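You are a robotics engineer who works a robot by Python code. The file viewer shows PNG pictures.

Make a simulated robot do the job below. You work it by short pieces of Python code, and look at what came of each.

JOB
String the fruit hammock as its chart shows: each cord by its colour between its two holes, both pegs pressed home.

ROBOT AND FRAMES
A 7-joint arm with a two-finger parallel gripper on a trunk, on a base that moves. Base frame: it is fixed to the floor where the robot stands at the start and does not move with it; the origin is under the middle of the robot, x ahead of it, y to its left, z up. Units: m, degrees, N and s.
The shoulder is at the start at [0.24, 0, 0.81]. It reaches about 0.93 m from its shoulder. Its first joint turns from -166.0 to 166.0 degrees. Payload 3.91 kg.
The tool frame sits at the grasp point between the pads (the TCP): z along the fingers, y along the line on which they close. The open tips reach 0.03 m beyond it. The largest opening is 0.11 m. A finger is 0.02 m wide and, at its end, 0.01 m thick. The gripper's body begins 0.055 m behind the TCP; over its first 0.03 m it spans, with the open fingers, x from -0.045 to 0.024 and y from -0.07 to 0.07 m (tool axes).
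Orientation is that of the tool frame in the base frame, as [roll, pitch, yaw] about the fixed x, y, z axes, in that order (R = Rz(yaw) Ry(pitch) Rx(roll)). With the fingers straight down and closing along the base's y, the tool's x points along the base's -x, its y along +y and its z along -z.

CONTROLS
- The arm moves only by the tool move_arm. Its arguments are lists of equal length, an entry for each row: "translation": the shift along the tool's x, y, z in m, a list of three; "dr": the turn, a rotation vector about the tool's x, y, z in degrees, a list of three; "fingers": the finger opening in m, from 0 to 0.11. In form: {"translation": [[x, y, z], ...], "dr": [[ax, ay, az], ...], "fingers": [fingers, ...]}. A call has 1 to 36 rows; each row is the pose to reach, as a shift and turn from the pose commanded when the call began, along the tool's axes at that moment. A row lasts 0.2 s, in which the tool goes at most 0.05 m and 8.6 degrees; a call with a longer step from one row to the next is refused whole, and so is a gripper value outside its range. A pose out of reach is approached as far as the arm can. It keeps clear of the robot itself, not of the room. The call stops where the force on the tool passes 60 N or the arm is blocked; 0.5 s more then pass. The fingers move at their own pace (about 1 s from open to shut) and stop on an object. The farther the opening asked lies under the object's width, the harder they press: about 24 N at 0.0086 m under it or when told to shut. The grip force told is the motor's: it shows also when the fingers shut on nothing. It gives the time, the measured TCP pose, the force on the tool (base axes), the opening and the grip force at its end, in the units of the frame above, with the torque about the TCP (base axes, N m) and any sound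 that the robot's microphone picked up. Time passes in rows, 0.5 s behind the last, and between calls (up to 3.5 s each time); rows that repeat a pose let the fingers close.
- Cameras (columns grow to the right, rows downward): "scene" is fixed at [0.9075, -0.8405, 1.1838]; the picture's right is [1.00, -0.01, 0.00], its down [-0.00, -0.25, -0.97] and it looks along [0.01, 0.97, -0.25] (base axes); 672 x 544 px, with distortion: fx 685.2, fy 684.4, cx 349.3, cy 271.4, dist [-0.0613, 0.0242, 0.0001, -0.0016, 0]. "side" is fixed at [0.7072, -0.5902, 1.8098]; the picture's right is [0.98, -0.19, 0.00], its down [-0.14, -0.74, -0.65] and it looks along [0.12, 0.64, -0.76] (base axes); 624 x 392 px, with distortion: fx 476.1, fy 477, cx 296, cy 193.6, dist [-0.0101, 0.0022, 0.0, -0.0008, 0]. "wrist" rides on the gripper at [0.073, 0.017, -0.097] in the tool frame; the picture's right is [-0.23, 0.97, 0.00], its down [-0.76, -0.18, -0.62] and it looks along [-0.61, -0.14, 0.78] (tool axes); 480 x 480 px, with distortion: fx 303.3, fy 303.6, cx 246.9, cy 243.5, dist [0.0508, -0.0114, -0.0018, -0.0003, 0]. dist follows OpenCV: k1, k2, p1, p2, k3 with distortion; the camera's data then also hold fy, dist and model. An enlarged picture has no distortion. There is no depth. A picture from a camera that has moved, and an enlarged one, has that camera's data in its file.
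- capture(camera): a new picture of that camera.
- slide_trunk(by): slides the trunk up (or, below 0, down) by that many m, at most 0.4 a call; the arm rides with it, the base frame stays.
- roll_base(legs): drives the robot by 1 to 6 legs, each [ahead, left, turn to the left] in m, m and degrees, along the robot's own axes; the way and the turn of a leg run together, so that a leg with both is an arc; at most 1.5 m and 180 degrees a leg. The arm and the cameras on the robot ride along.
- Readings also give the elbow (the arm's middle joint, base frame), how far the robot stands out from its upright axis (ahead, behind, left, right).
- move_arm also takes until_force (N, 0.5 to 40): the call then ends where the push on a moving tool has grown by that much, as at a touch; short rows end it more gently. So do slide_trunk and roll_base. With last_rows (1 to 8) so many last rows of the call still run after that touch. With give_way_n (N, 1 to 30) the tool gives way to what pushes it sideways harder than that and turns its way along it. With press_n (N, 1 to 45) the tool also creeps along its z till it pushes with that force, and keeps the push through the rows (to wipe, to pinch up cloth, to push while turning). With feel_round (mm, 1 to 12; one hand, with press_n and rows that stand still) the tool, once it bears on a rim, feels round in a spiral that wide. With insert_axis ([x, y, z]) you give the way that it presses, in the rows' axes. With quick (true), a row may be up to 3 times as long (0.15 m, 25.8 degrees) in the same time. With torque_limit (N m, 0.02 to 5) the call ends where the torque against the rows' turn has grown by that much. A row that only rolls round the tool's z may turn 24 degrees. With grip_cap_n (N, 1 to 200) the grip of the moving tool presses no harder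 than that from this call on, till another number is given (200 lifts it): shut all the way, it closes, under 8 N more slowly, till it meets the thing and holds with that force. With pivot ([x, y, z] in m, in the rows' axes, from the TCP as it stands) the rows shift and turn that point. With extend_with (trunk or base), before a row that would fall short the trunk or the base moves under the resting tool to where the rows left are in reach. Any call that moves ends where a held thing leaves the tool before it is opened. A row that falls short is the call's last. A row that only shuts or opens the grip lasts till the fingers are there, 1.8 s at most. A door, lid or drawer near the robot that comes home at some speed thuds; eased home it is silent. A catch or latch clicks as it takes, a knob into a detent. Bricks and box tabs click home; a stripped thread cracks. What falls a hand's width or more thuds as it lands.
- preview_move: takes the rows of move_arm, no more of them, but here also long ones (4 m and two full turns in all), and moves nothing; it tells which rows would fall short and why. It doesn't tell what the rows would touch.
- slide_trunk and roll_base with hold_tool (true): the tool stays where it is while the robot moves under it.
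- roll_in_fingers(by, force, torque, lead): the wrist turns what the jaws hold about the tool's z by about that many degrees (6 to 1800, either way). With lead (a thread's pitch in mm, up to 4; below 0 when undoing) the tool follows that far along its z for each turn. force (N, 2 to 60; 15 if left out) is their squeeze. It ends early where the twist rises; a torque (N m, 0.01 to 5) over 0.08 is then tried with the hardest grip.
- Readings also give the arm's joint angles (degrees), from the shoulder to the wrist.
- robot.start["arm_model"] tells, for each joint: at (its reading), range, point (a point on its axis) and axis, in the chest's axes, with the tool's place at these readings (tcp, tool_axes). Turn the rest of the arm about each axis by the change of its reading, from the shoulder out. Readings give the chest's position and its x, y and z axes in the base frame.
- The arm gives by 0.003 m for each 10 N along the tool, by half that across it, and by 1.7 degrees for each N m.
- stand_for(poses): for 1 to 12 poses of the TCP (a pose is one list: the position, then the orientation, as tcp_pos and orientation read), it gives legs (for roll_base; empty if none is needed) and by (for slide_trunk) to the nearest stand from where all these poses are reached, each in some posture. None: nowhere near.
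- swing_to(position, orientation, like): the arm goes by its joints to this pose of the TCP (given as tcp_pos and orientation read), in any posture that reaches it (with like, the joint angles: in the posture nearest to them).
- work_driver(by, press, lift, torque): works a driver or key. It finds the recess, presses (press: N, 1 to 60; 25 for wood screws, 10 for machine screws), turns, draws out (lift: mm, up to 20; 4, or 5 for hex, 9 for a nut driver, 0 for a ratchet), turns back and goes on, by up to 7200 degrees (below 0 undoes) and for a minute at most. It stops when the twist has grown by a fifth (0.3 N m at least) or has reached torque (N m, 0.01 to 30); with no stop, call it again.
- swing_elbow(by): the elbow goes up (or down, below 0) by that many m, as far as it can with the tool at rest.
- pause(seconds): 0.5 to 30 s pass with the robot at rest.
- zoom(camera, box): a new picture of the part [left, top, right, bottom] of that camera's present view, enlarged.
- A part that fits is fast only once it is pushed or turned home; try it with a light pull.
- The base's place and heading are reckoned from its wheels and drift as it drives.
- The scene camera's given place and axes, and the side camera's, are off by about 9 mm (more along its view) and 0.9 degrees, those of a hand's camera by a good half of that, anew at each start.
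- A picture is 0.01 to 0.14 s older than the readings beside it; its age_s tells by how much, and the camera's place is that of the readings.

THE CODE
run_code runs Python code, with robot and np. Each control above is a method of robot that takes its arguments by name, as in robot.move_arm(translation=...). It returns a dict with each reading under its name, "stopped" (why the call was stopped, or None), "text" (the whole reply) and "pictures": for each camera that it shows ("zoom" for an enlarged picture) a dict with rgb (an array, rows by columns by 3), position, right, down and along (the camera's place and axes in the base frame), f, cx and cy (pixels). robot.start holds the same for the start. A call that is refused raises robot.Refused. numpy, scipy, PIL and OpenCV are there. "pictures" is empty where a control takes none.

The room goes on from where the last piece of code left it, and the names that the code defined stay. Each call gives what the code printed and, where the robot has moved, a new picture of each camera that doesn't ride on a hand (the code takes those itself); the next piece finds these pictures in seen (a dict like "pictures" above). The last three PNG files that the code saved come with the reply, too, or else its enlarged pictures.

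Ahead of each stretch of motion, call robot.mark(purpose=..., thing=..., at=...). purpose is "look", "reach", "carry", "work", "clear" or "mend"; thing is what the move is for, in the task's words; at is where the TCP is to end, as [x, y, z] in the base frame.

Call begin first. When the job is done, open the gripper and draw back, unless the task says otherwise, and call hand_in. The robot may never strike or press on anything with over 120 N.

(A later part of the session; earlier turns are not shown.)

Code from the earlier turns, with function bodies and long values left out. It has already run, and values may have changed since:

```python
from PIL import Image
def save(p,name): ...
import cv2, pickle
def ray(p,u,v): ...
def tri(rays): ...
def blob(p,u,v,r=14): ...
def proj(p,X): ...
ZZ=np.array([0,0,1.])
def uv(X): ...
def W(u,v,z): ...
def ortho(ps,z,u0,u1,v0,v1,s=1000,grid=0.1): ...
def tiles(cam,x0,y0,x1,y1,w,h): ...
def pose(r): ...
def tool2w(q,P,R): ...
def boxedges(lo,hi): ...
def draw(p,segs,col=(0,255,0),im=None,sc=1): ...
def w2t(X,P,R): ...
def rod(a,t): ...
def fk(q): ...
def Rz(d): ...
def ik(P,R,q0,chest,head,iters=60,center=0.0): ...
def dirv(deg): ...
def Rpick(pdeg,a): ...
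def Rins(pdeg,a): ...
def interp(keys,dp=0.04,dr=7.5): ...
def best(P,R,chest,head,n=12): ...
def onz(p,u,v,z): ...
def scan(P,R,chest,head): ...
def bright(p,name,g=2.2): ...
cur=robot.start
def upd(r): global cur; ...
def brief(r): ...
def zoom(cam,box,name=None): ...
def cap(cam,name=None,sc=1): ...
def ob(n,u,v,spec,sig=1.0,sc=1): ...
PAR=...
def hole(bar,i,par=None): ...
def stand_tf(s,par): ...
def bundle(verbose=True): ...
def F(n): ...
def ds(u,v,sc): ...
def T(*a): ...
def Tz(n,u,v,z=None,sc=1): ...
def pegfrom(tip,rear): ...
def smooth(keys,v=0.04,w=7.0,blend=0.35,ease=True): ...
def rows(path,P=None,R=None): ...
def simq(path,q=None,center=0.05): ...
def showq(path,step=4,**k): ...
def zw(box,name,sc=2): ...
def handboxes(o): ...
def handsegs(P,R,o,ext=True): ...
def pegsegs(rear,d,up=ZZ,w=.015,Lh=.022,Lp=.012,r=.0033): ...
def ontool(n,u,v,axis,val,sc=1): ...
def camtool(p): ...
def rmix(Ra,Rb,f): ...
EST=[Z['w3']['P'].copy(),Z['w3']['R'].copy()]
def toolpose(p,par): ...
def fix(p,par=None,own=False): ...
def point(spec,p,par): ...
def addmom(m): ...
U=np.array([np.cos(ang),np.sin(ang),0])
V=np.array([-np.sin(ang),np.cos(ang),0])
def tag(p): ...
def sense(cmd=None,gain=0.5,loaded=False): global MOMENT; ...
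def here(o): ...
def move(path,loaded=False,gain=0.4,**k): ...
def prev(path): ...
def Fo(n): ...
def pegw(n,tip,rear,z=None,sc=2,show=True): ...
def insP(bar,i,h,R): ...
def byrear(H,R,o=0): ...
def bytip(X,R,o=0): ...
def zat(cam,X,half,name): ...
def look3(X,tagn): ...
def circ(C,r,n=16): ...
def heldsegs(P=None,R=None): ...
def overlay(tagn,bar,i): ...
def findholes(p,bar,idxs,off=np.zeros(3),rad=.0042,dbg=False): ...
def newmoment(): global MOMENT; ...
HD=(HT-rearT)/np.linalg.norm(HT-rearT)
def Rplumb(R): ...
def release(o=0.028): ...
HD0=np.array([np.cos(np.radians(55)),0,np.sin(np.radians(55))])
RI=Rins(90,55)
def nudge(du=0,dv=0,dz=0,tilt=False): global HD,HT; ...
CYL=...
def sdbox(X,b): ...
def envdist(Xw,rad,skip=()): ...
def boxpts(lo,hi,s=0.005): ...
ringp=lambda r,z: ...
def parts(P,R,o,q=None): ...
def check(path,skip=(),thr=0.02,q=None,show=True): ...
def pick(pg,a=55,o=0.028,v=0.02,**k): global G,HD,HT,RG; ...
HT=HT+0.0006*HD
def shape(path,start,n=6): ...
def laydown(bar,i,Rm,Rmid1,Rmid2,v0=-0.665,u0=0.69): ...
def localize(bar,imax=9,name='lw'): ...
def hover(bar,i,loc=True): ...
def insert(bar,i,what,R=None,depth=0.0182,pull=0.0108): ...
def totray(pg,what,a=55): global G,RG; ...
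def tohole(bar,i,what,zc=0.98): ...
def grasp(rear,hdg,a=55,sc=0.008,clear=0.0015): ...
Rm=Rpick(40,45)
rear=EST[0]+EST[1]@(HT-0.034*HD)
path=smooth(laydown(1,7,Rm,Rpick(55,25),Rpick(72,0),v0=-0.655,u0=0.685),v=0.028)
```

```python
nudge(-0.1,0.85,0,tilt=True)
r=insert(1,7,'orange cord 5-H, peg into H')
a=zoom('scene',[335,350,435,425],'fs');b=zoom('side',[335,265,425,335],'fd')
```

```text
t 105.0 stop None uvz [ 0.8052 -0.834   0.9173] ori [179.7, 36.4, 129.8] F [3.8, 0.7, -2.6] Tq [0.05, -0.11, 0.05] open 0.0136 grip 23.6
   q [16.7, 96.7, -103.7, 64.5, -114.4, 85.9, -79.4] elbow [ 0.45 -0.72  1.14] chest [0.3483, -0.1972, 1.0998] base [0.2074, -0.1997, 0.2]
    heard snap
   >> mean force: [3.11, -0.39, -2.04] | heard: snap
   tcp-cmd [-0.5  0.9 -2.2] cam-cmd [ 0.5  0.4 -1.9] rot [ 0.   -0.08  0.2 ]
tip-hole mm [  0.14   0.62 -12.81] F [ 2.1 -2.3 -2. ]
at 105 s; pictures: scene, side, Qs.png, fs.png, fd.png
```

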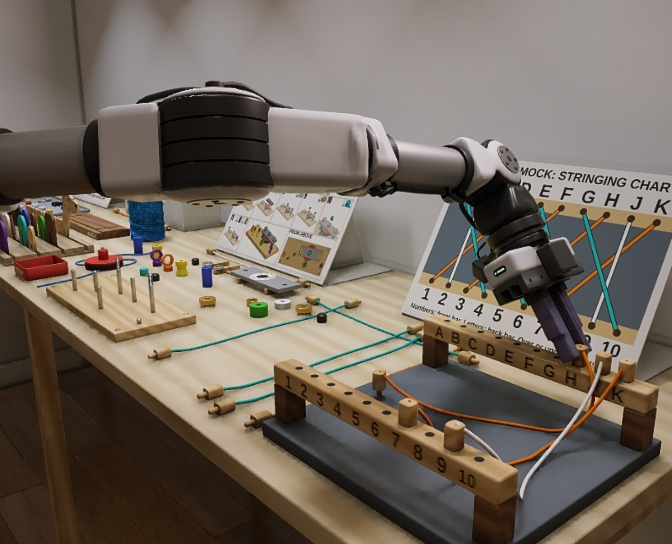

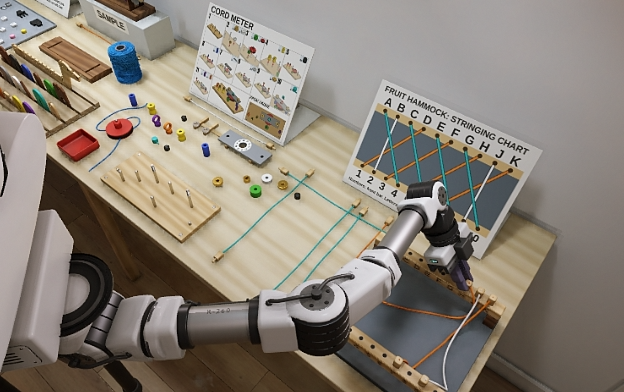

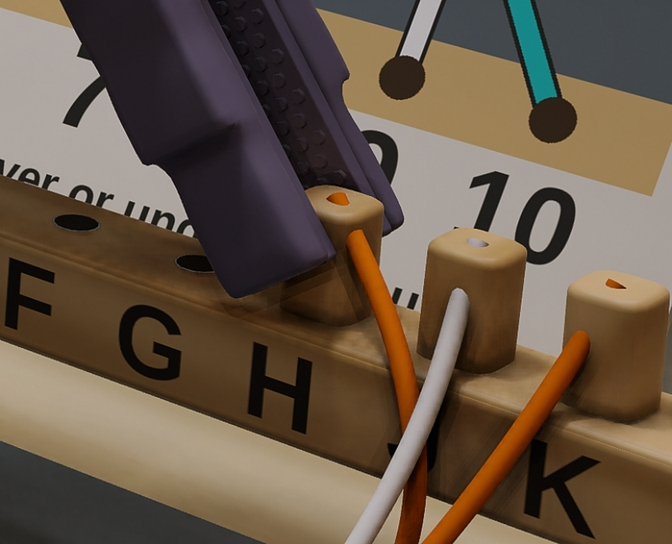

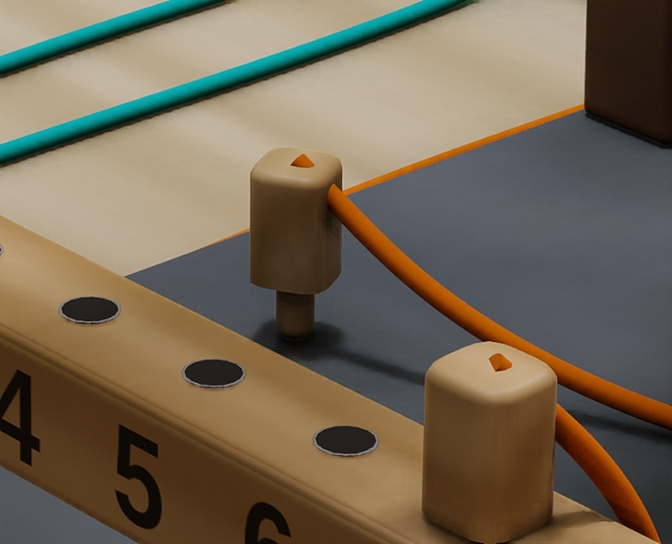

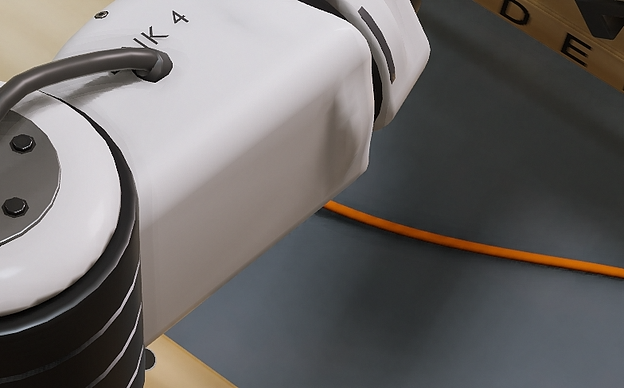

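```python
TRAY=0.8183
B=Tz('fs',295,337,TRAY);print(uv(B))
ims=[]
for yaw in (60,75,90,105,120):
    im=draw(F('fs'),pegsegs(B+[0,0,.0345],-ZZ,up=dirv(yaw),Lp=.0125,r=.0035),sc=2)[260:720,470:720];cv2.putText(im,str(yaw),(5,25),0,.8,(255,255,0),2);ims.append(im)
Image.fromarray(np.hstack(ims)).save('z1.png')
```

```text
[ 0.67865645 -0.6665529   0.8183    ]
at 105 s; pictures: z1.png
```

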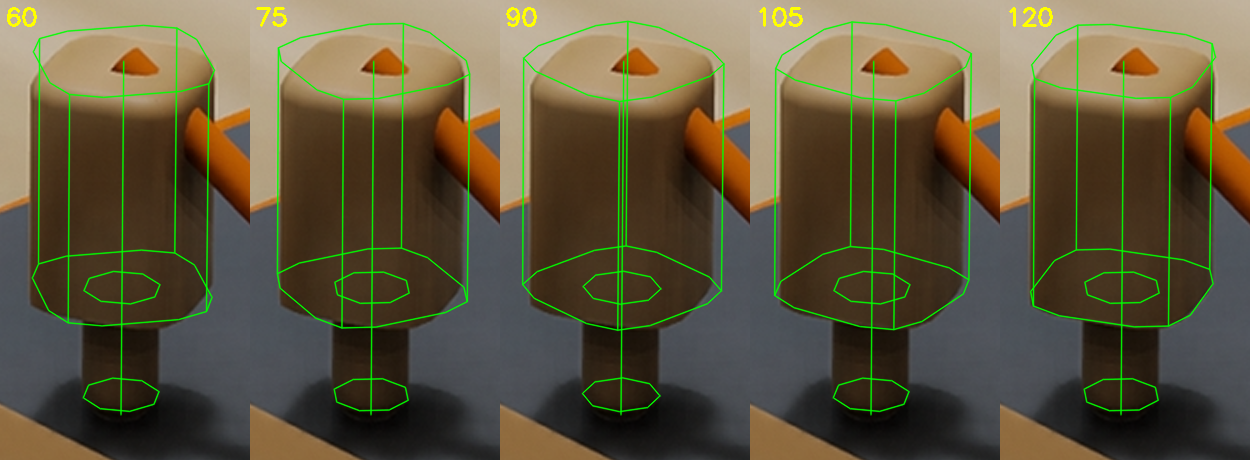

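```python
HD=HD0.copy();HT=np.array([0.0101,0.0003,0.0483])
RS=Rins(110,55);pre,k0=release()
G=bytip(B,RS)[0]
path=smooth([k0,(EST[0]+[0,0,.05]+.012*V,EST[1],.028),(G+[0,0,.10]+.015*dirv(110),RS,.034),(G+[0,0,.025]+.015*dirv(110),RS,.034)],v=0.035,w=7.8)
check(path+[(G,RS,.03)],thr=.03)
robot.mark(purpose='reach',thing='orange cord 5-H, second peg',at=G.round(3).tolist())
move(pre+path,gain=0.7)
zw([150,60,320,230],'pw');zat('scene',B+[0,0,.02],56,'ps')
```

```text
rows 13 close: finger-peg1_8 7mm@0, finger-tray 15mm@12, finger-barB 20mm@0, finger-peg1_9 22mm@0, body-barF 25mm@12
  q end [  30.  100. -107.  118. -120.   88.  -57.] min margins [132.  18.  40.  26.  44.  21.  92.] max err 0.0 max step 9.0 elbow end [ 0.37 -0.76  1.15]
t 109.2 stop None uvz [ 0.6643 -0.6335  0.8888] ori [180.0, 35.1, 149.5] F [0.4, -0.5, 0.8] Tq [0.05, -0.01, -0.04] open 0.034 grip 0.0
   q [30.2, 100.5, -103.4, 120.6, -117.6, 91.9, -56.6] elbow [ 0.37 -0.76  1.16] chest [0.3484, -0.1966, 1.1031] base [0.2074, -0.1997, 0.2]
   tcp-cmd [-2.3  0.8  0.1] cam-cmd [-2.   0.8  0.5] rot [-0.04 -0.04 -0.25]
at 109 s; pictures: scene, side, pw.png, ps.png
```

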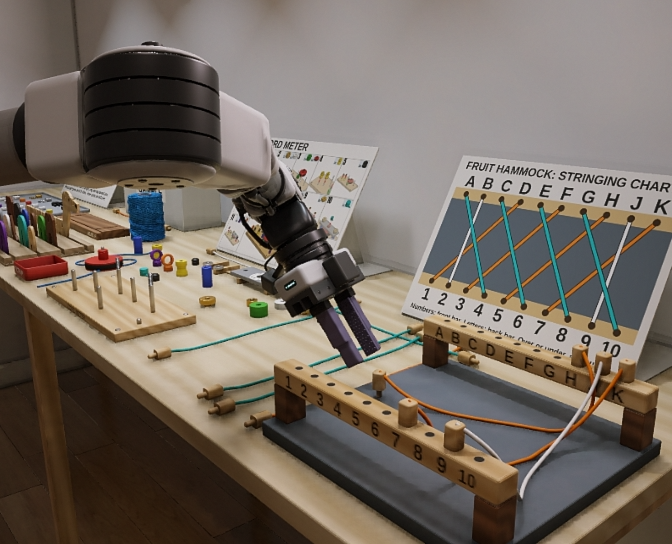

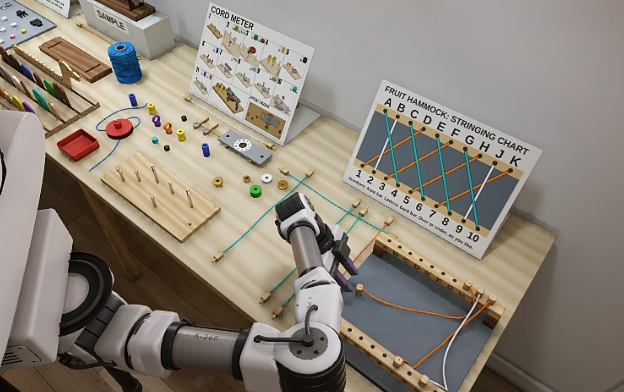

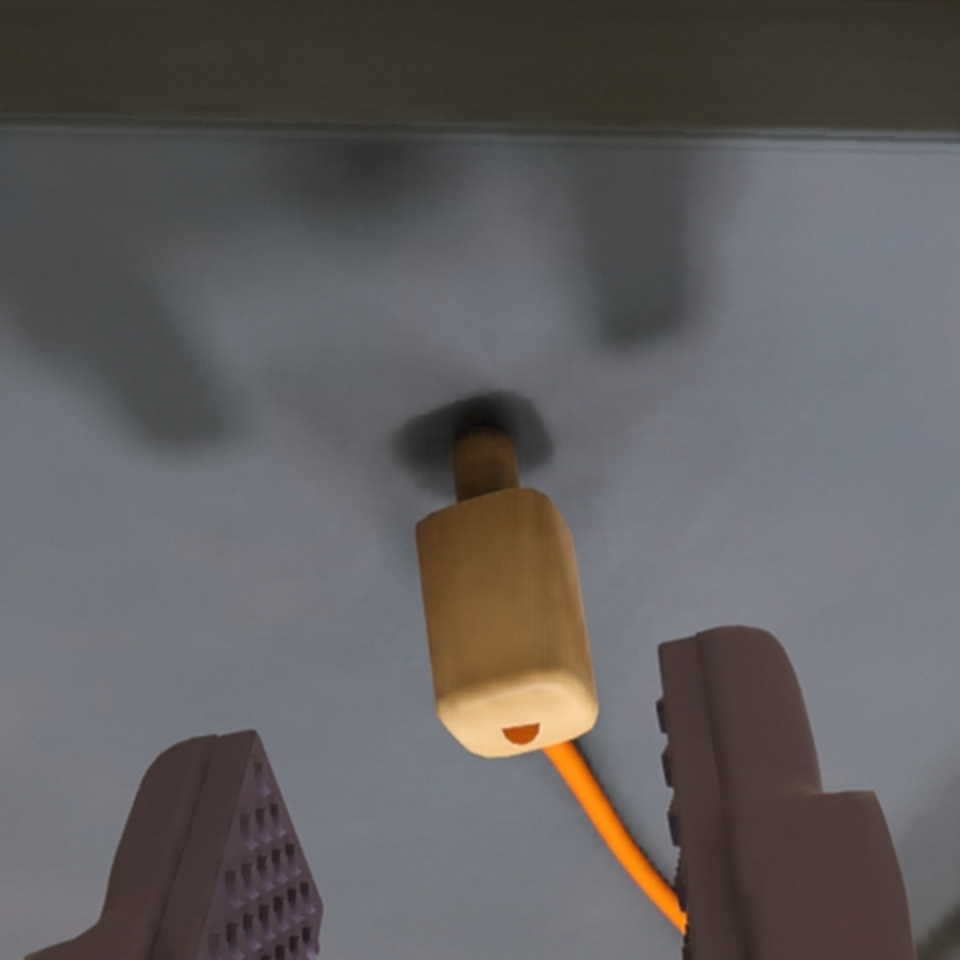

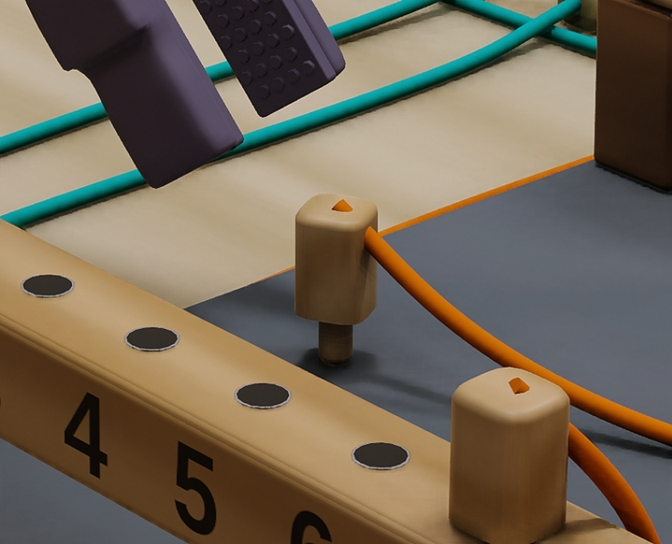

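```python
zt=TRAY+0.0345
C=onz(Fo('pw'),*ds(520,725,2),zt);print(uv(C),uv(T('pw',ds(520,725,2),'ps',(338,208))[0]))
ims=[]
for yaw in (104,110,116,122):
    im=draw(Fo('pw'),pegsegs(C,-ZZ,up=dirv(yaw),Lp=.0125,r=.0035),sc=3)[600:1180,590:930];cv2.putText(im,str(yaw),(5,25),0,.8,(255,255,0),2);ims.append(im)
Image.fromarray(np.hstack(ims)).save('z1.png')
```

```text
[ 0.67760352 -0.66152914  0.8528    ] [ 0.67902167 -0.66593819  0.85114871]
at 109 s; pictures: z1.png
```

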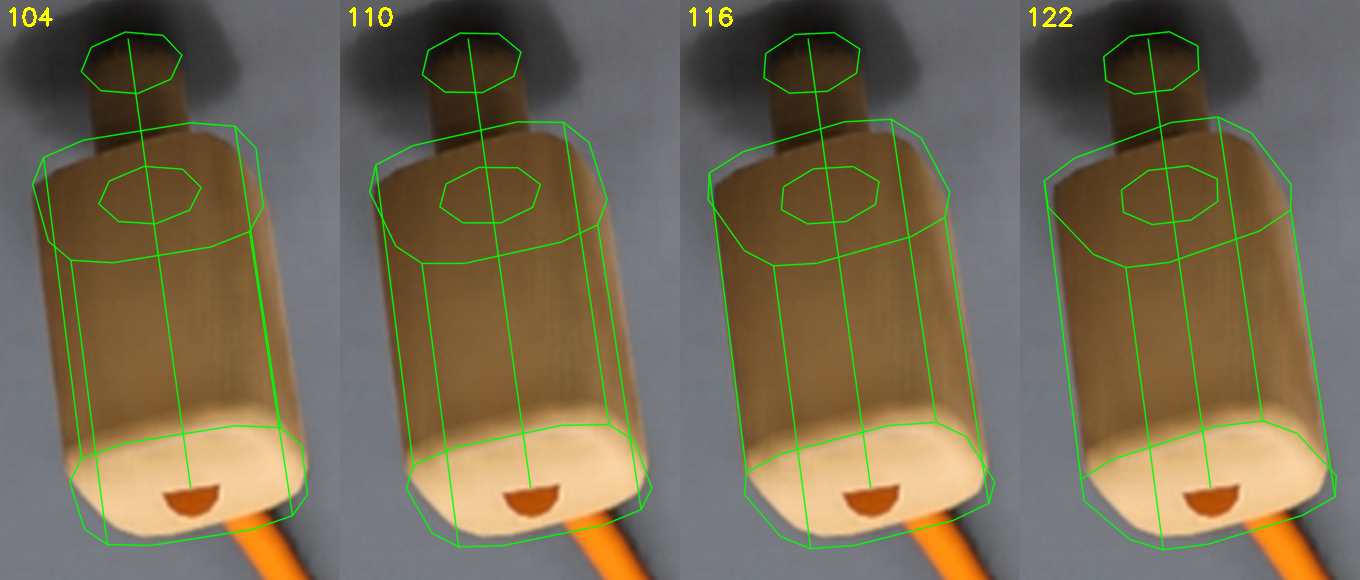

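```python
C=onz(Fo('pw'),*ds(520,725,2),0.8513);print(uv(C))
RS=Rins(116,55);G=bytip(C-[0,0,.034],RS)[0]
path=smooth([here(.03),(G+[0,0,.008]+.003*dirv(116),RS,.027),(G,RS,.027)],v=0.012)
check(path,thr=.03)
move(path+[(G,RS,.027),(G,RS,0)],gain=0.3)
p=zw([175,140,325,290],'hw');Image.fromarray(draw(Fo('hw'),heldsegs(),sc=2)).save('hw.png')
zat('scene',B+[0,0,.02],56,'ps');Image.fromarray(draw(F('ps'),heldsegs(),sc=1)).save('ps.png')
```

```text
[ 0.67822587 -0.66444971  0.8513    ]
rows 4 close: finger-tray 14mm@3, body-barF 18mm@3
  q end [  32.   99. -107.  120. -123.   86.  -62.] min margins [132.  23.  40.  26.  41.  25. 110.] max err 0.0 max step 3.0 elbow end [ 0.36 -0.77  1.15]
t 111.0 stop None uvz [ 0.6686 -0.6475  0.8627] ori [-179.7, 35.0, 155.9] F [-0.1, 0.0, 0.5] Tq [0.01, -0.04, 0.03] open 0.0142 grip 23.7
   q [32.1, 99.4, -107.1, 120.5, -122.8, 85.7, -61.9] elbow [ 0.36 -0.77  1.15] chest [0.3483, -0.1965, 1.1031] base [0.2074, -0.1997, 0.2]
   >> mean force: [0.16, -0.24, -0.35]
   tcp-cmd [-0.8 -0.4  0. ] cam-cmd [0.1 0.8 0.2] rot [-0.1   0.17 -0.06]
at 111 s; pictures: scene, side, hw.png, ps.png
```

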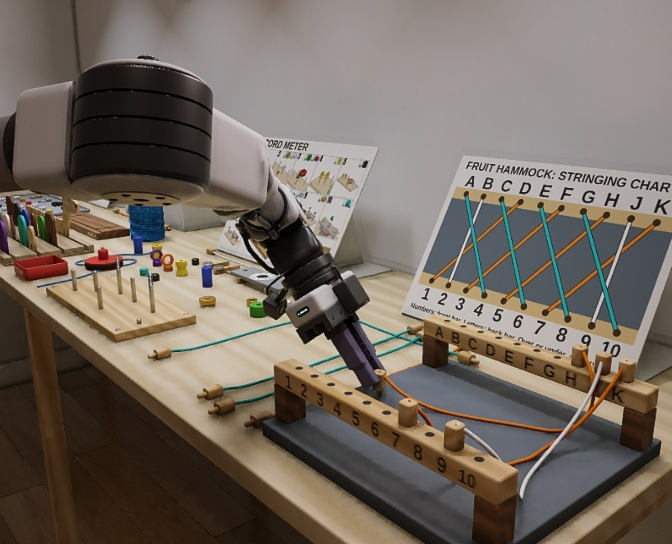

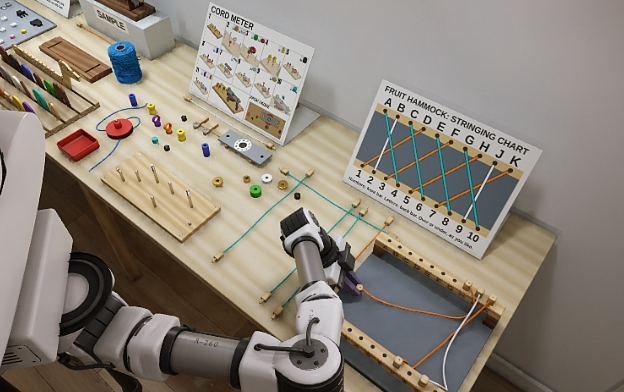

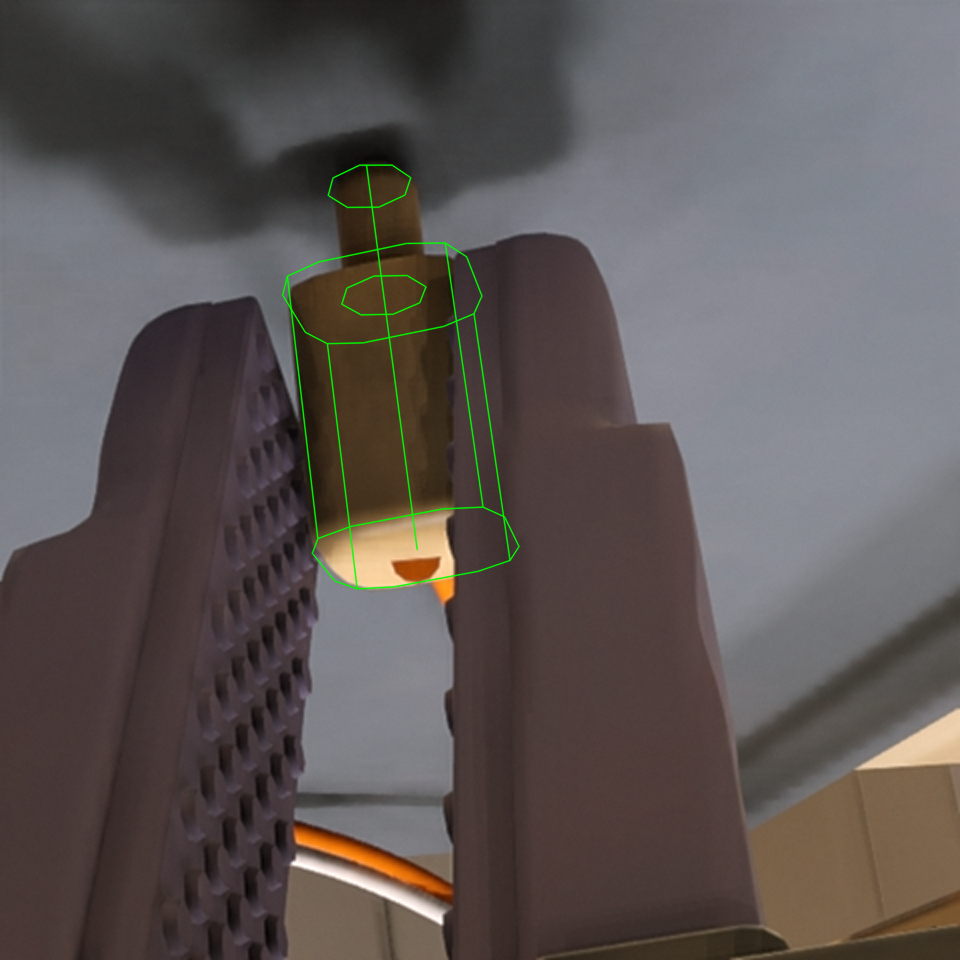

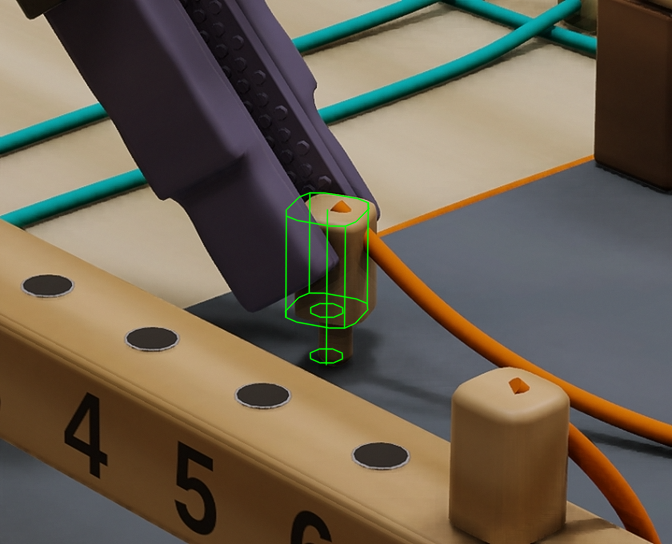

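```python
nudge(0.9,-1.5,0)
H=hole(0,4)
path=smooth([here(0),(EST[0]+[0,0,.075],rmix(EST[1],RI,.4),0),bytip(H+[0,0,.05]+.03*U,RI),bytip(H+[0,0,.025],RI),bytip(H+[0,0,.008],RI)],v=0.03,w=7.8);check(path)
robot.mark(purpose='carry',thing='orange cord 5-H, peg for 5',at=bytip(H-[0,0,.012],RI)[0].round(3).tolist())
move(path);hover(0,4)
```

```text
rows 10 close: 
  q end [  51.  106.  -98.  125. -110.   94.  -55.] min margins [113.  16.  42.  22.  43.  19. 111.] max err 0.0 max step 5.0 elbow end [ 0.25 -0.79  1.2 ]
t 113.4 stop None uvz [ 0.5659 -0.749   0.9373] ori [179.7, 34.8, 129.8] F [0.7, 0.4, -0.4] Tq [-0.02, 0.01, 0.0] open 0.0142 grip 23.9
   q [51.0, 105.5, -97.4, 124.6, -110.4, 94.5, -55.7] elbow [ 0.25 -0.79  1.19] chest [0.3488, -0.1967, 1.0998] base [0.2074, -0.1997, 0.2]
   tcp-cmd [-0.1  0.2 -1.5] cam-cmd [ 1.1  0.6 -1.5] rot [ 0.19 -0.27  0.21]
   holes [2, 3, 4] shift mm [ 1.   -0.14 -0.12] res [-0.5  0.3  0.1 -0.3  0.7 -0.1  0.6  0.4 -0.1]
tip-hole mm [1.33 0.1  7.27] axis [ 0.002  0.001 -1.   ]
at 113 s; pictures: scene, side, Qd.png, ov.png
```

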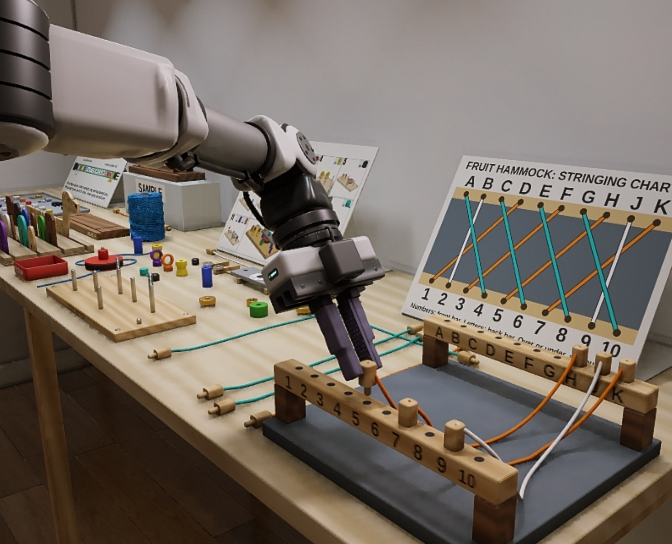

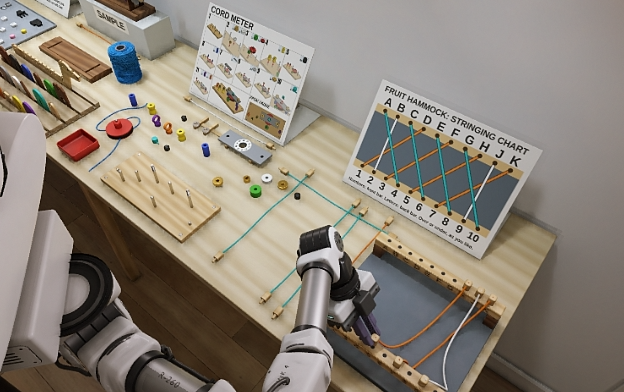

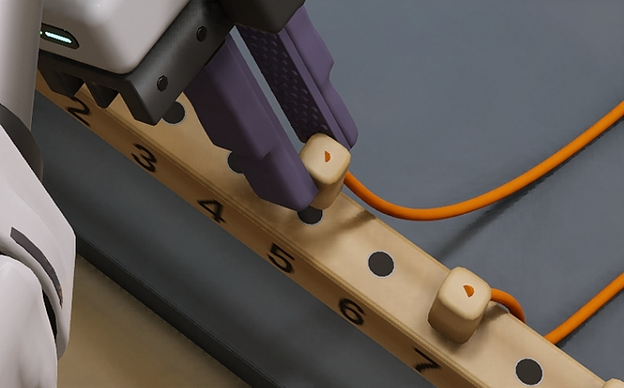

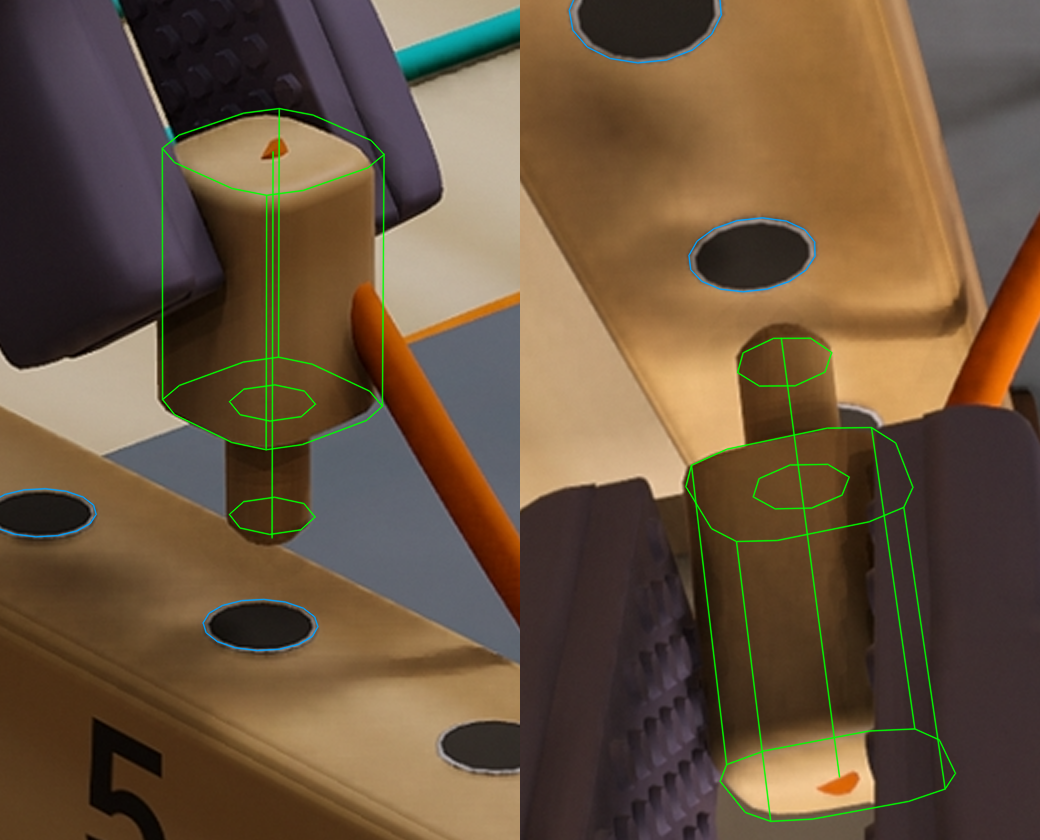

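```python
nudge(0,0.45,0)
r=insert(0,4,'orange cord 5-H, peg into 5')
a=zoom('side',[270,152,410,245],'p2d');b=zoom('scene',[295,280,435,350],'p2s')
```

```text
t 116.0 stop None uvz [ 0.566  -0.7514  0.9186] ori [-179.8, 34.7, 130.1] F [-0.9, -0.1, -4.8] Tq [0.06, 0.08, 0.01] open 0.0142 grip 24.3
   q [50.4, 104.4, -100.0, 124.4, -112.3, 93.5, -54.9] elbow [ 0.25 -0.79  1.18] chest [0.349, -0.1966, 1.0996] base [0.2074, -0.1997, 0.2]
    heard snap
   >> mean force: [-0.63, -0.02, -4.59] | heard: snap
   tcp-cmd [-0.  -1.7 -1.4] cam-cmd [-0.5 -0.6 -2.8] rot [0.36 0.12 0.3 ]
tip-hole mm [ -0.24  -0.88 -13.02] F [-0.5  0.4 -4.6]
at 116 s; pictures: scene, side, Qs.png, p2d.png, p2s.png
```

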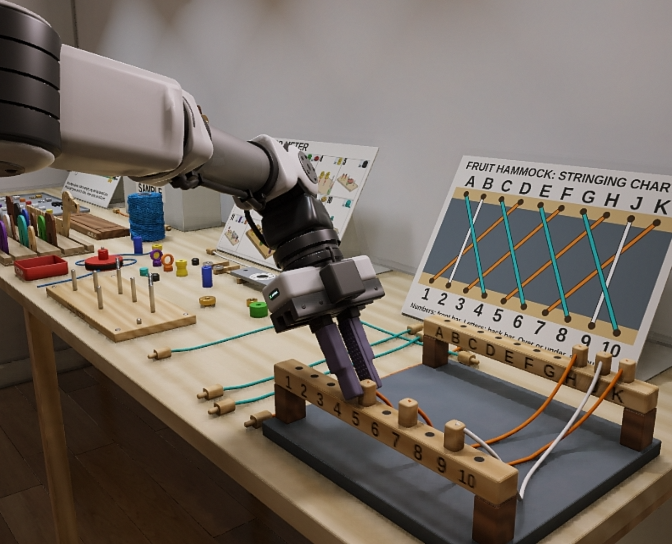

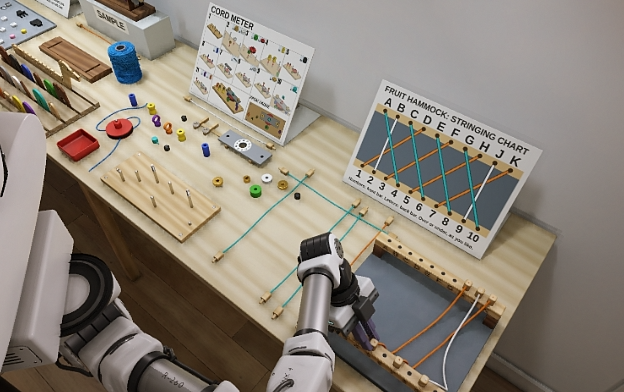

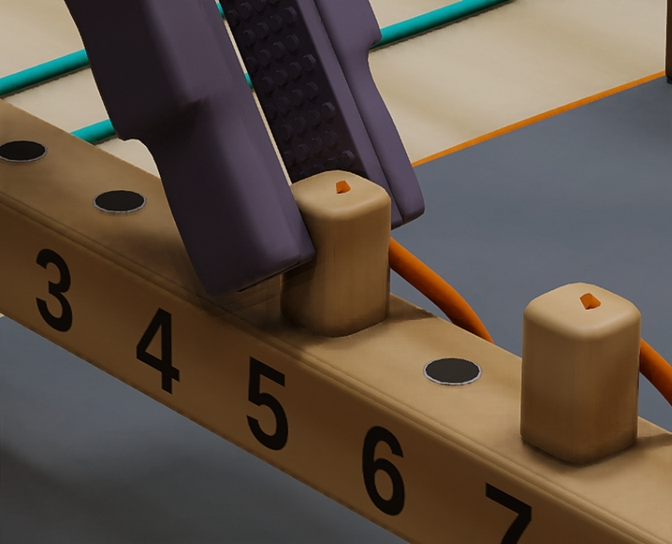

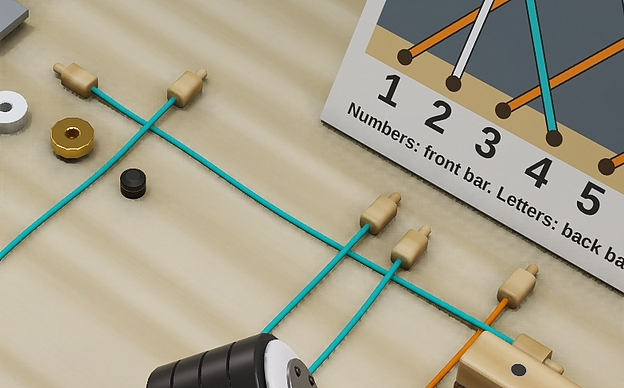

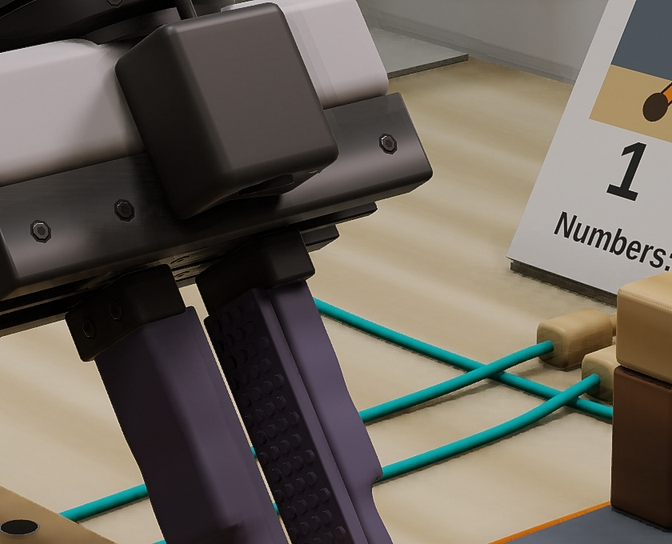

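```python
pg=pegfrom(Tz('p2d',206,72),Tz('p2d',173,99));print(uv(pg[0]),pg[1:])
print(uv(T('p2d',(132,177),'ls',(551,343))[0]),uv(PAR['Lnut']))
CYL['knob']=(.8235,-.365,.0075,.817)
for a_ in (55,52,50):
    G,RG=grasp(*pg[:2],a=a_,sc=0.008-(55-a_)*0.00025);pre,k0=release()
    path=smooth([k0,(EST[0]+[0,0,.055]+.012*V,EST[1],.028),(W(.72,-.55,1.02),Rpick(50,15),.032),(G+[0,0,.11]-.03*U,RG,.032),(G+[0,0,.035],RG,.032)],v=0.045,w=7.8)
    check(path+[(G,RG,.028)],thr=.03)
prev(pre+path+[(G,RG,.028)])
```

```text
[ 0.90387103 -0.33513499  0.80752143] (np.float64(-2.8853122278634054), np.float64(0.03437108263728753))
[ 0.82740819 -0.36206368  0.81446912] [ 0.83260427 -0.30549829  0.81380827]
rows 22 close: finger-table 2mm@21, finger-peg0_5 10mm@0, body-nut 11mm@21, body-knob 14mm@21, finger-barF 26mm@0, finger-nut 26mm@21, body-table 27mm@21, body-white 30mm@21
  q end [  -5.   82. -105.   94. -157.   61.   87.] min margins [113.  16.  42.  22.   7.  18.  85.] max err 0.0 max step 13.0 elbow end [ 0.53 -0.62  1.04]
rows 22 close: finger-table 2mm@21, finger-peg0_5 10mm@0, body-nut 16mm@21, body-knob 18mm@21, finger-barF 25mm@0, finger-nut 29mm@21
  q end [  -5.   82. -104.   93. -152.   61.   84.] min margins [113.  16.  43.  22.  12.  18.  88.] max err 0.0 max step 13.0 elbow end [ 0.53 -0.61  1.04]
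rows 22 close: finger-table 2mm@21, finger-peg0_5 10mm@0, body-nut 20mm@21, body-knob 21mm@21, finger-barF 25mm@0
  q end [  -5.   83. -103.   93. -149.   61.   83.] min margins [113.  16.  44.  22.  15.  18.  89.] max err 0.0 max step 12.0 elbow end [ 0.53 -0.61  1.05]
25 every row is in reach
at 116 s; pictures: scene, side
```

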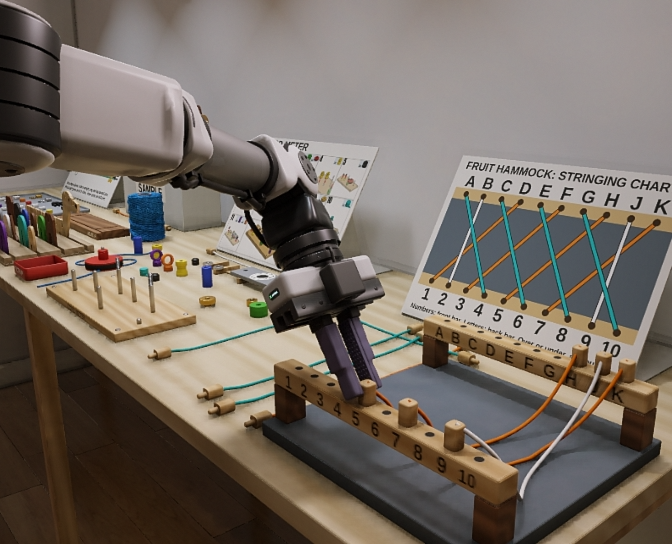

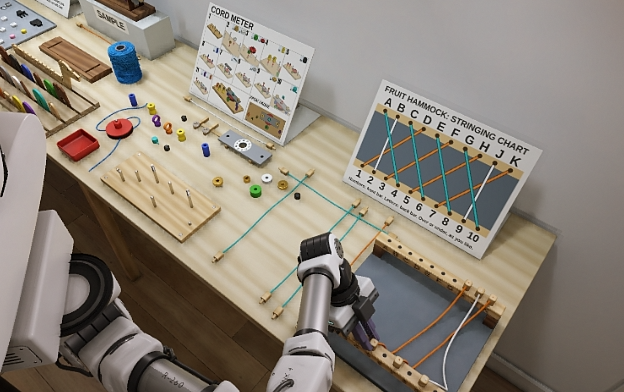

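```python
A=53
G,RG=grasp(*pg[:2],a=A,sc=0.0075);pre,k0=release()
path=smooth([k0,(EST[0]+[0,0,.055]+.012*V,EST[1],.028),(W(.72,-.55,1.02),Rpick(50,15),.032),(G+[0,0,.11]-.03*U,RG,.032),(G+[0,0,.035],RG,.032)],v=0.045,w=7.8)
robot.mark(purpose='reach',thing='teal cord 10-G, first peg',at=G.round(3).tolist())
move(pre+path,gain=0.7)
zw([165,130,355,320],'pw')
```

```text
t 122.1 stop None uvz [ 0.8916 -0.3352  0.8636] ori [-179.8, -53.0, 36.7] F [0.1, 0.5, 0.4] Tq [0.01, -0.03, 0.0] open 0.0318 grip 0.1
   q [-2.8, 77.0, -94.9, 95.9, -154.2, 66.4, 75.8] elbow [ 0.52 -0.62  1.02] chest [0.3487, -0.1967, 1.1] base [0.2074, -0.1997, 0.2]
   tcp-cmd [-1.8 -0.6  1. ] cam-cmd [-0.5 -0.1 -0.4] rot [ 0.06  0.   -0.06]
at 122 s; pictures: scene, side, pw.png
```

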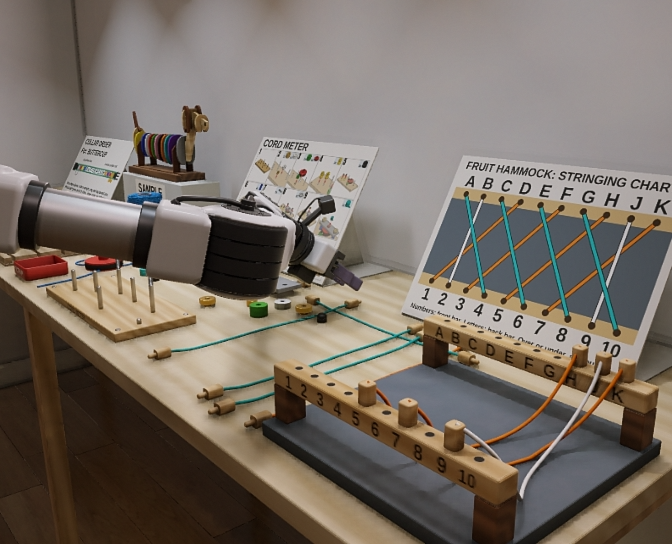

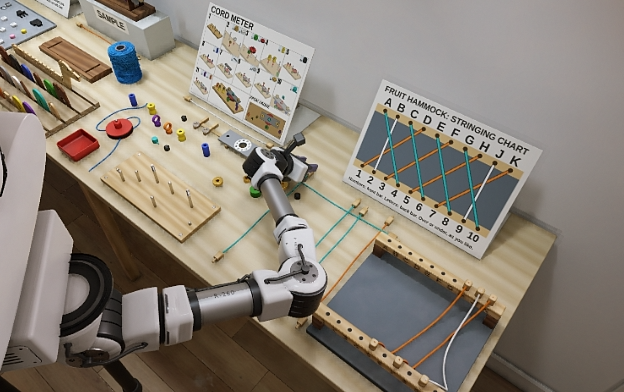

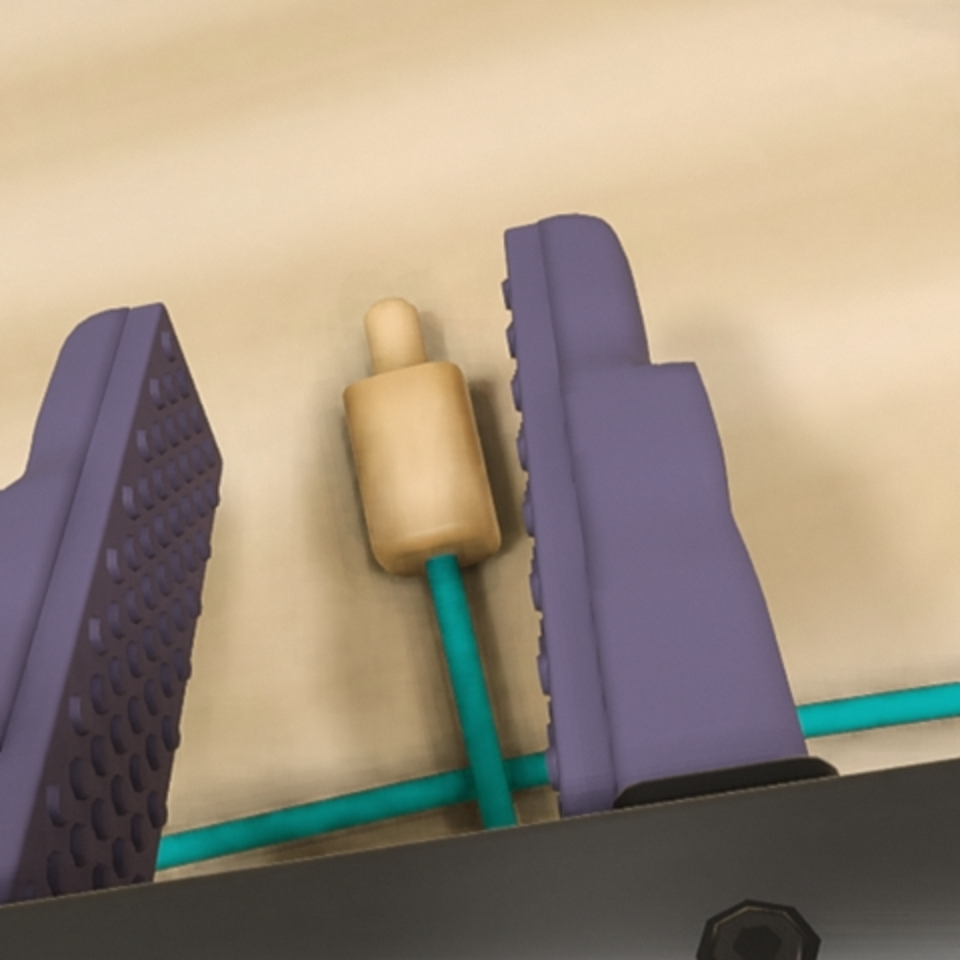

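```python
pg=pegw('pw',(390,298),(441,556))
pick(pg,a=A,sc=0.0075);RI=Rins(90,A)
assert 0.0125<cur['opening']<0.0155
Rm=Rpick(35,45)
k=[here(0),(EST[0]+[0,0,.07]-.005*U,EST[1],0),byrear(W(.82,-.337,1.02),Rpick(10,50)),byrear(W(.70,-.338,1.12),Rpick(20,47)),byrear(W(.60,-.34,1.15),Rpick(30,45))]
k2=[k[-1],byrear(W(.60,-.345,1.225),Rm)];k3=[k2[-1],byrear(W(.68,-.53,1.225),Rm),byrear(W(.688,-.65,1.205),Rm)]
path=shape(smooth(k,v=0.045,ease=False)+smooth(k2,v=0.02,ease=False)+smooth(k3,v=0.04,ease=False),k[0])
check(path);prev(path)
```

```text
peg [ 0.9048 -0.3362  0.8076] [-0.1622  0.0344]
t 123.8 stop None uvz [ 0.8947 -0.3371  0.8284] ori [-179.8, -53.0, 39.6] F [-0.4, 0.3, -0.5] Tq [-0.04, -0.01, 0.0] open 0.0137 grip 24.1
   q [-2.2, 74.8, -97.9, 93.9, -156.8, 61.0, 75.4] elbow [ 0.51 -0.62  1.  ] chest [0.3481, -0.1959, 1.1017] base [0.2074, -0.1997, 0.2]
   >> mean force: [-0.09, 0.01, -0.01]
   tcp-cmd [ 0.3 -0.9  0.8] cam-cmd [-0.4  0.4  0.4] rot [ 0.05 -0.02  0.1 ]
HT [0.011  0.0003 0.048 ]
rows 29 close: finger-table 9mm@0
  q end [ 44.  94. -51.  97. -68.  84. -14.] min margins [120.  24.  48.  14.   8.  30.  95.] max err 0.0 max step 7.0 elbow end [ 0.28 -0.79  1.15]
29 every row is in reach
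at 124 s; pictures: scene, side, hw.png
```

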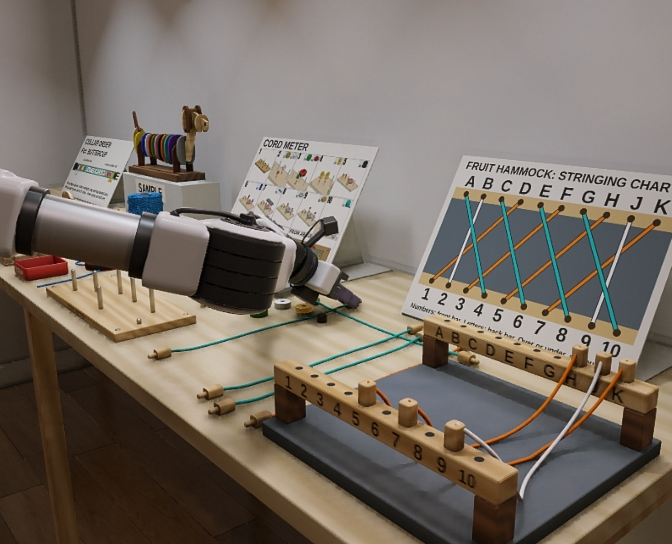

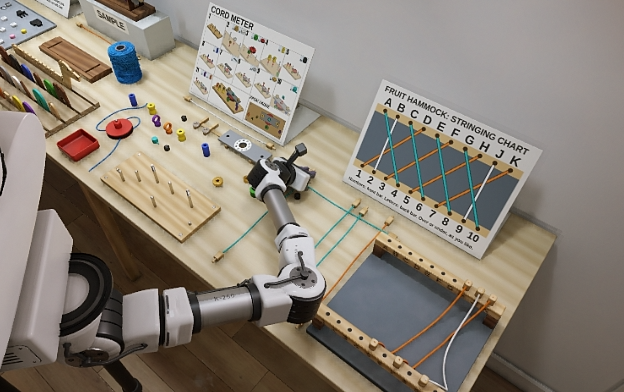

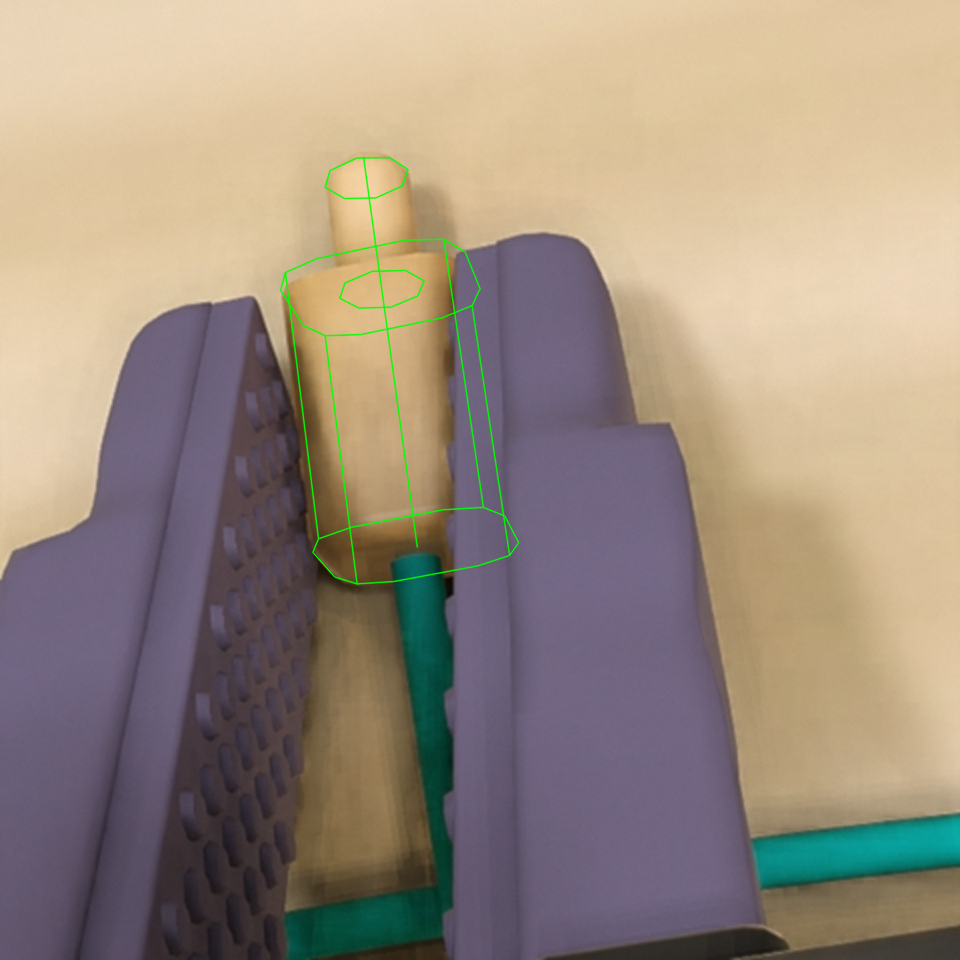

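```python
HT=HT-0.0007*HD
robot.mark(purpose='carry',thing='teal cord 10-G, peg for G',at=bytip(hole(1,6)-[0,0,.012],RI)[0].round(3).tolist())
move(path)
a=zoom('scene',[280,290,440,420],'h1')
rear=EST[0]+EST[1]@(HT-0.034*HD);print(proj(F('h1'),[rear-[0,0,0.337],rear-[0,0,0.371]]))
```

```text
t 130.1 stop None uvz [ 0.6805 -0.6537  1.2264] ori [-179.9, -44.9, 74.4] F [0.3, 0.5, 0.0] Tq [0.02, 0.01, -0.04] open 0.0137 grip 24.2
   q [36.1, 85.3, -41.0, 97.1, -78.2, 95.1, -9.9] elbow [ 0.33 -0.78  1.1 ] chest [0.3487, -0.1959, 1.1021] base [0.2074, -0.1997, 0.2]
   tcp-cmd [-0.8  0.7  0. ] cam-cmd [ 0.4 -0.2  2.4] rot [ 0.07  0.09 -0.27]
[[400.27560813 263.12376049]
 [399.61670412 370.64124143]]
at 130 s; pictures: scene, side, h1.png
```

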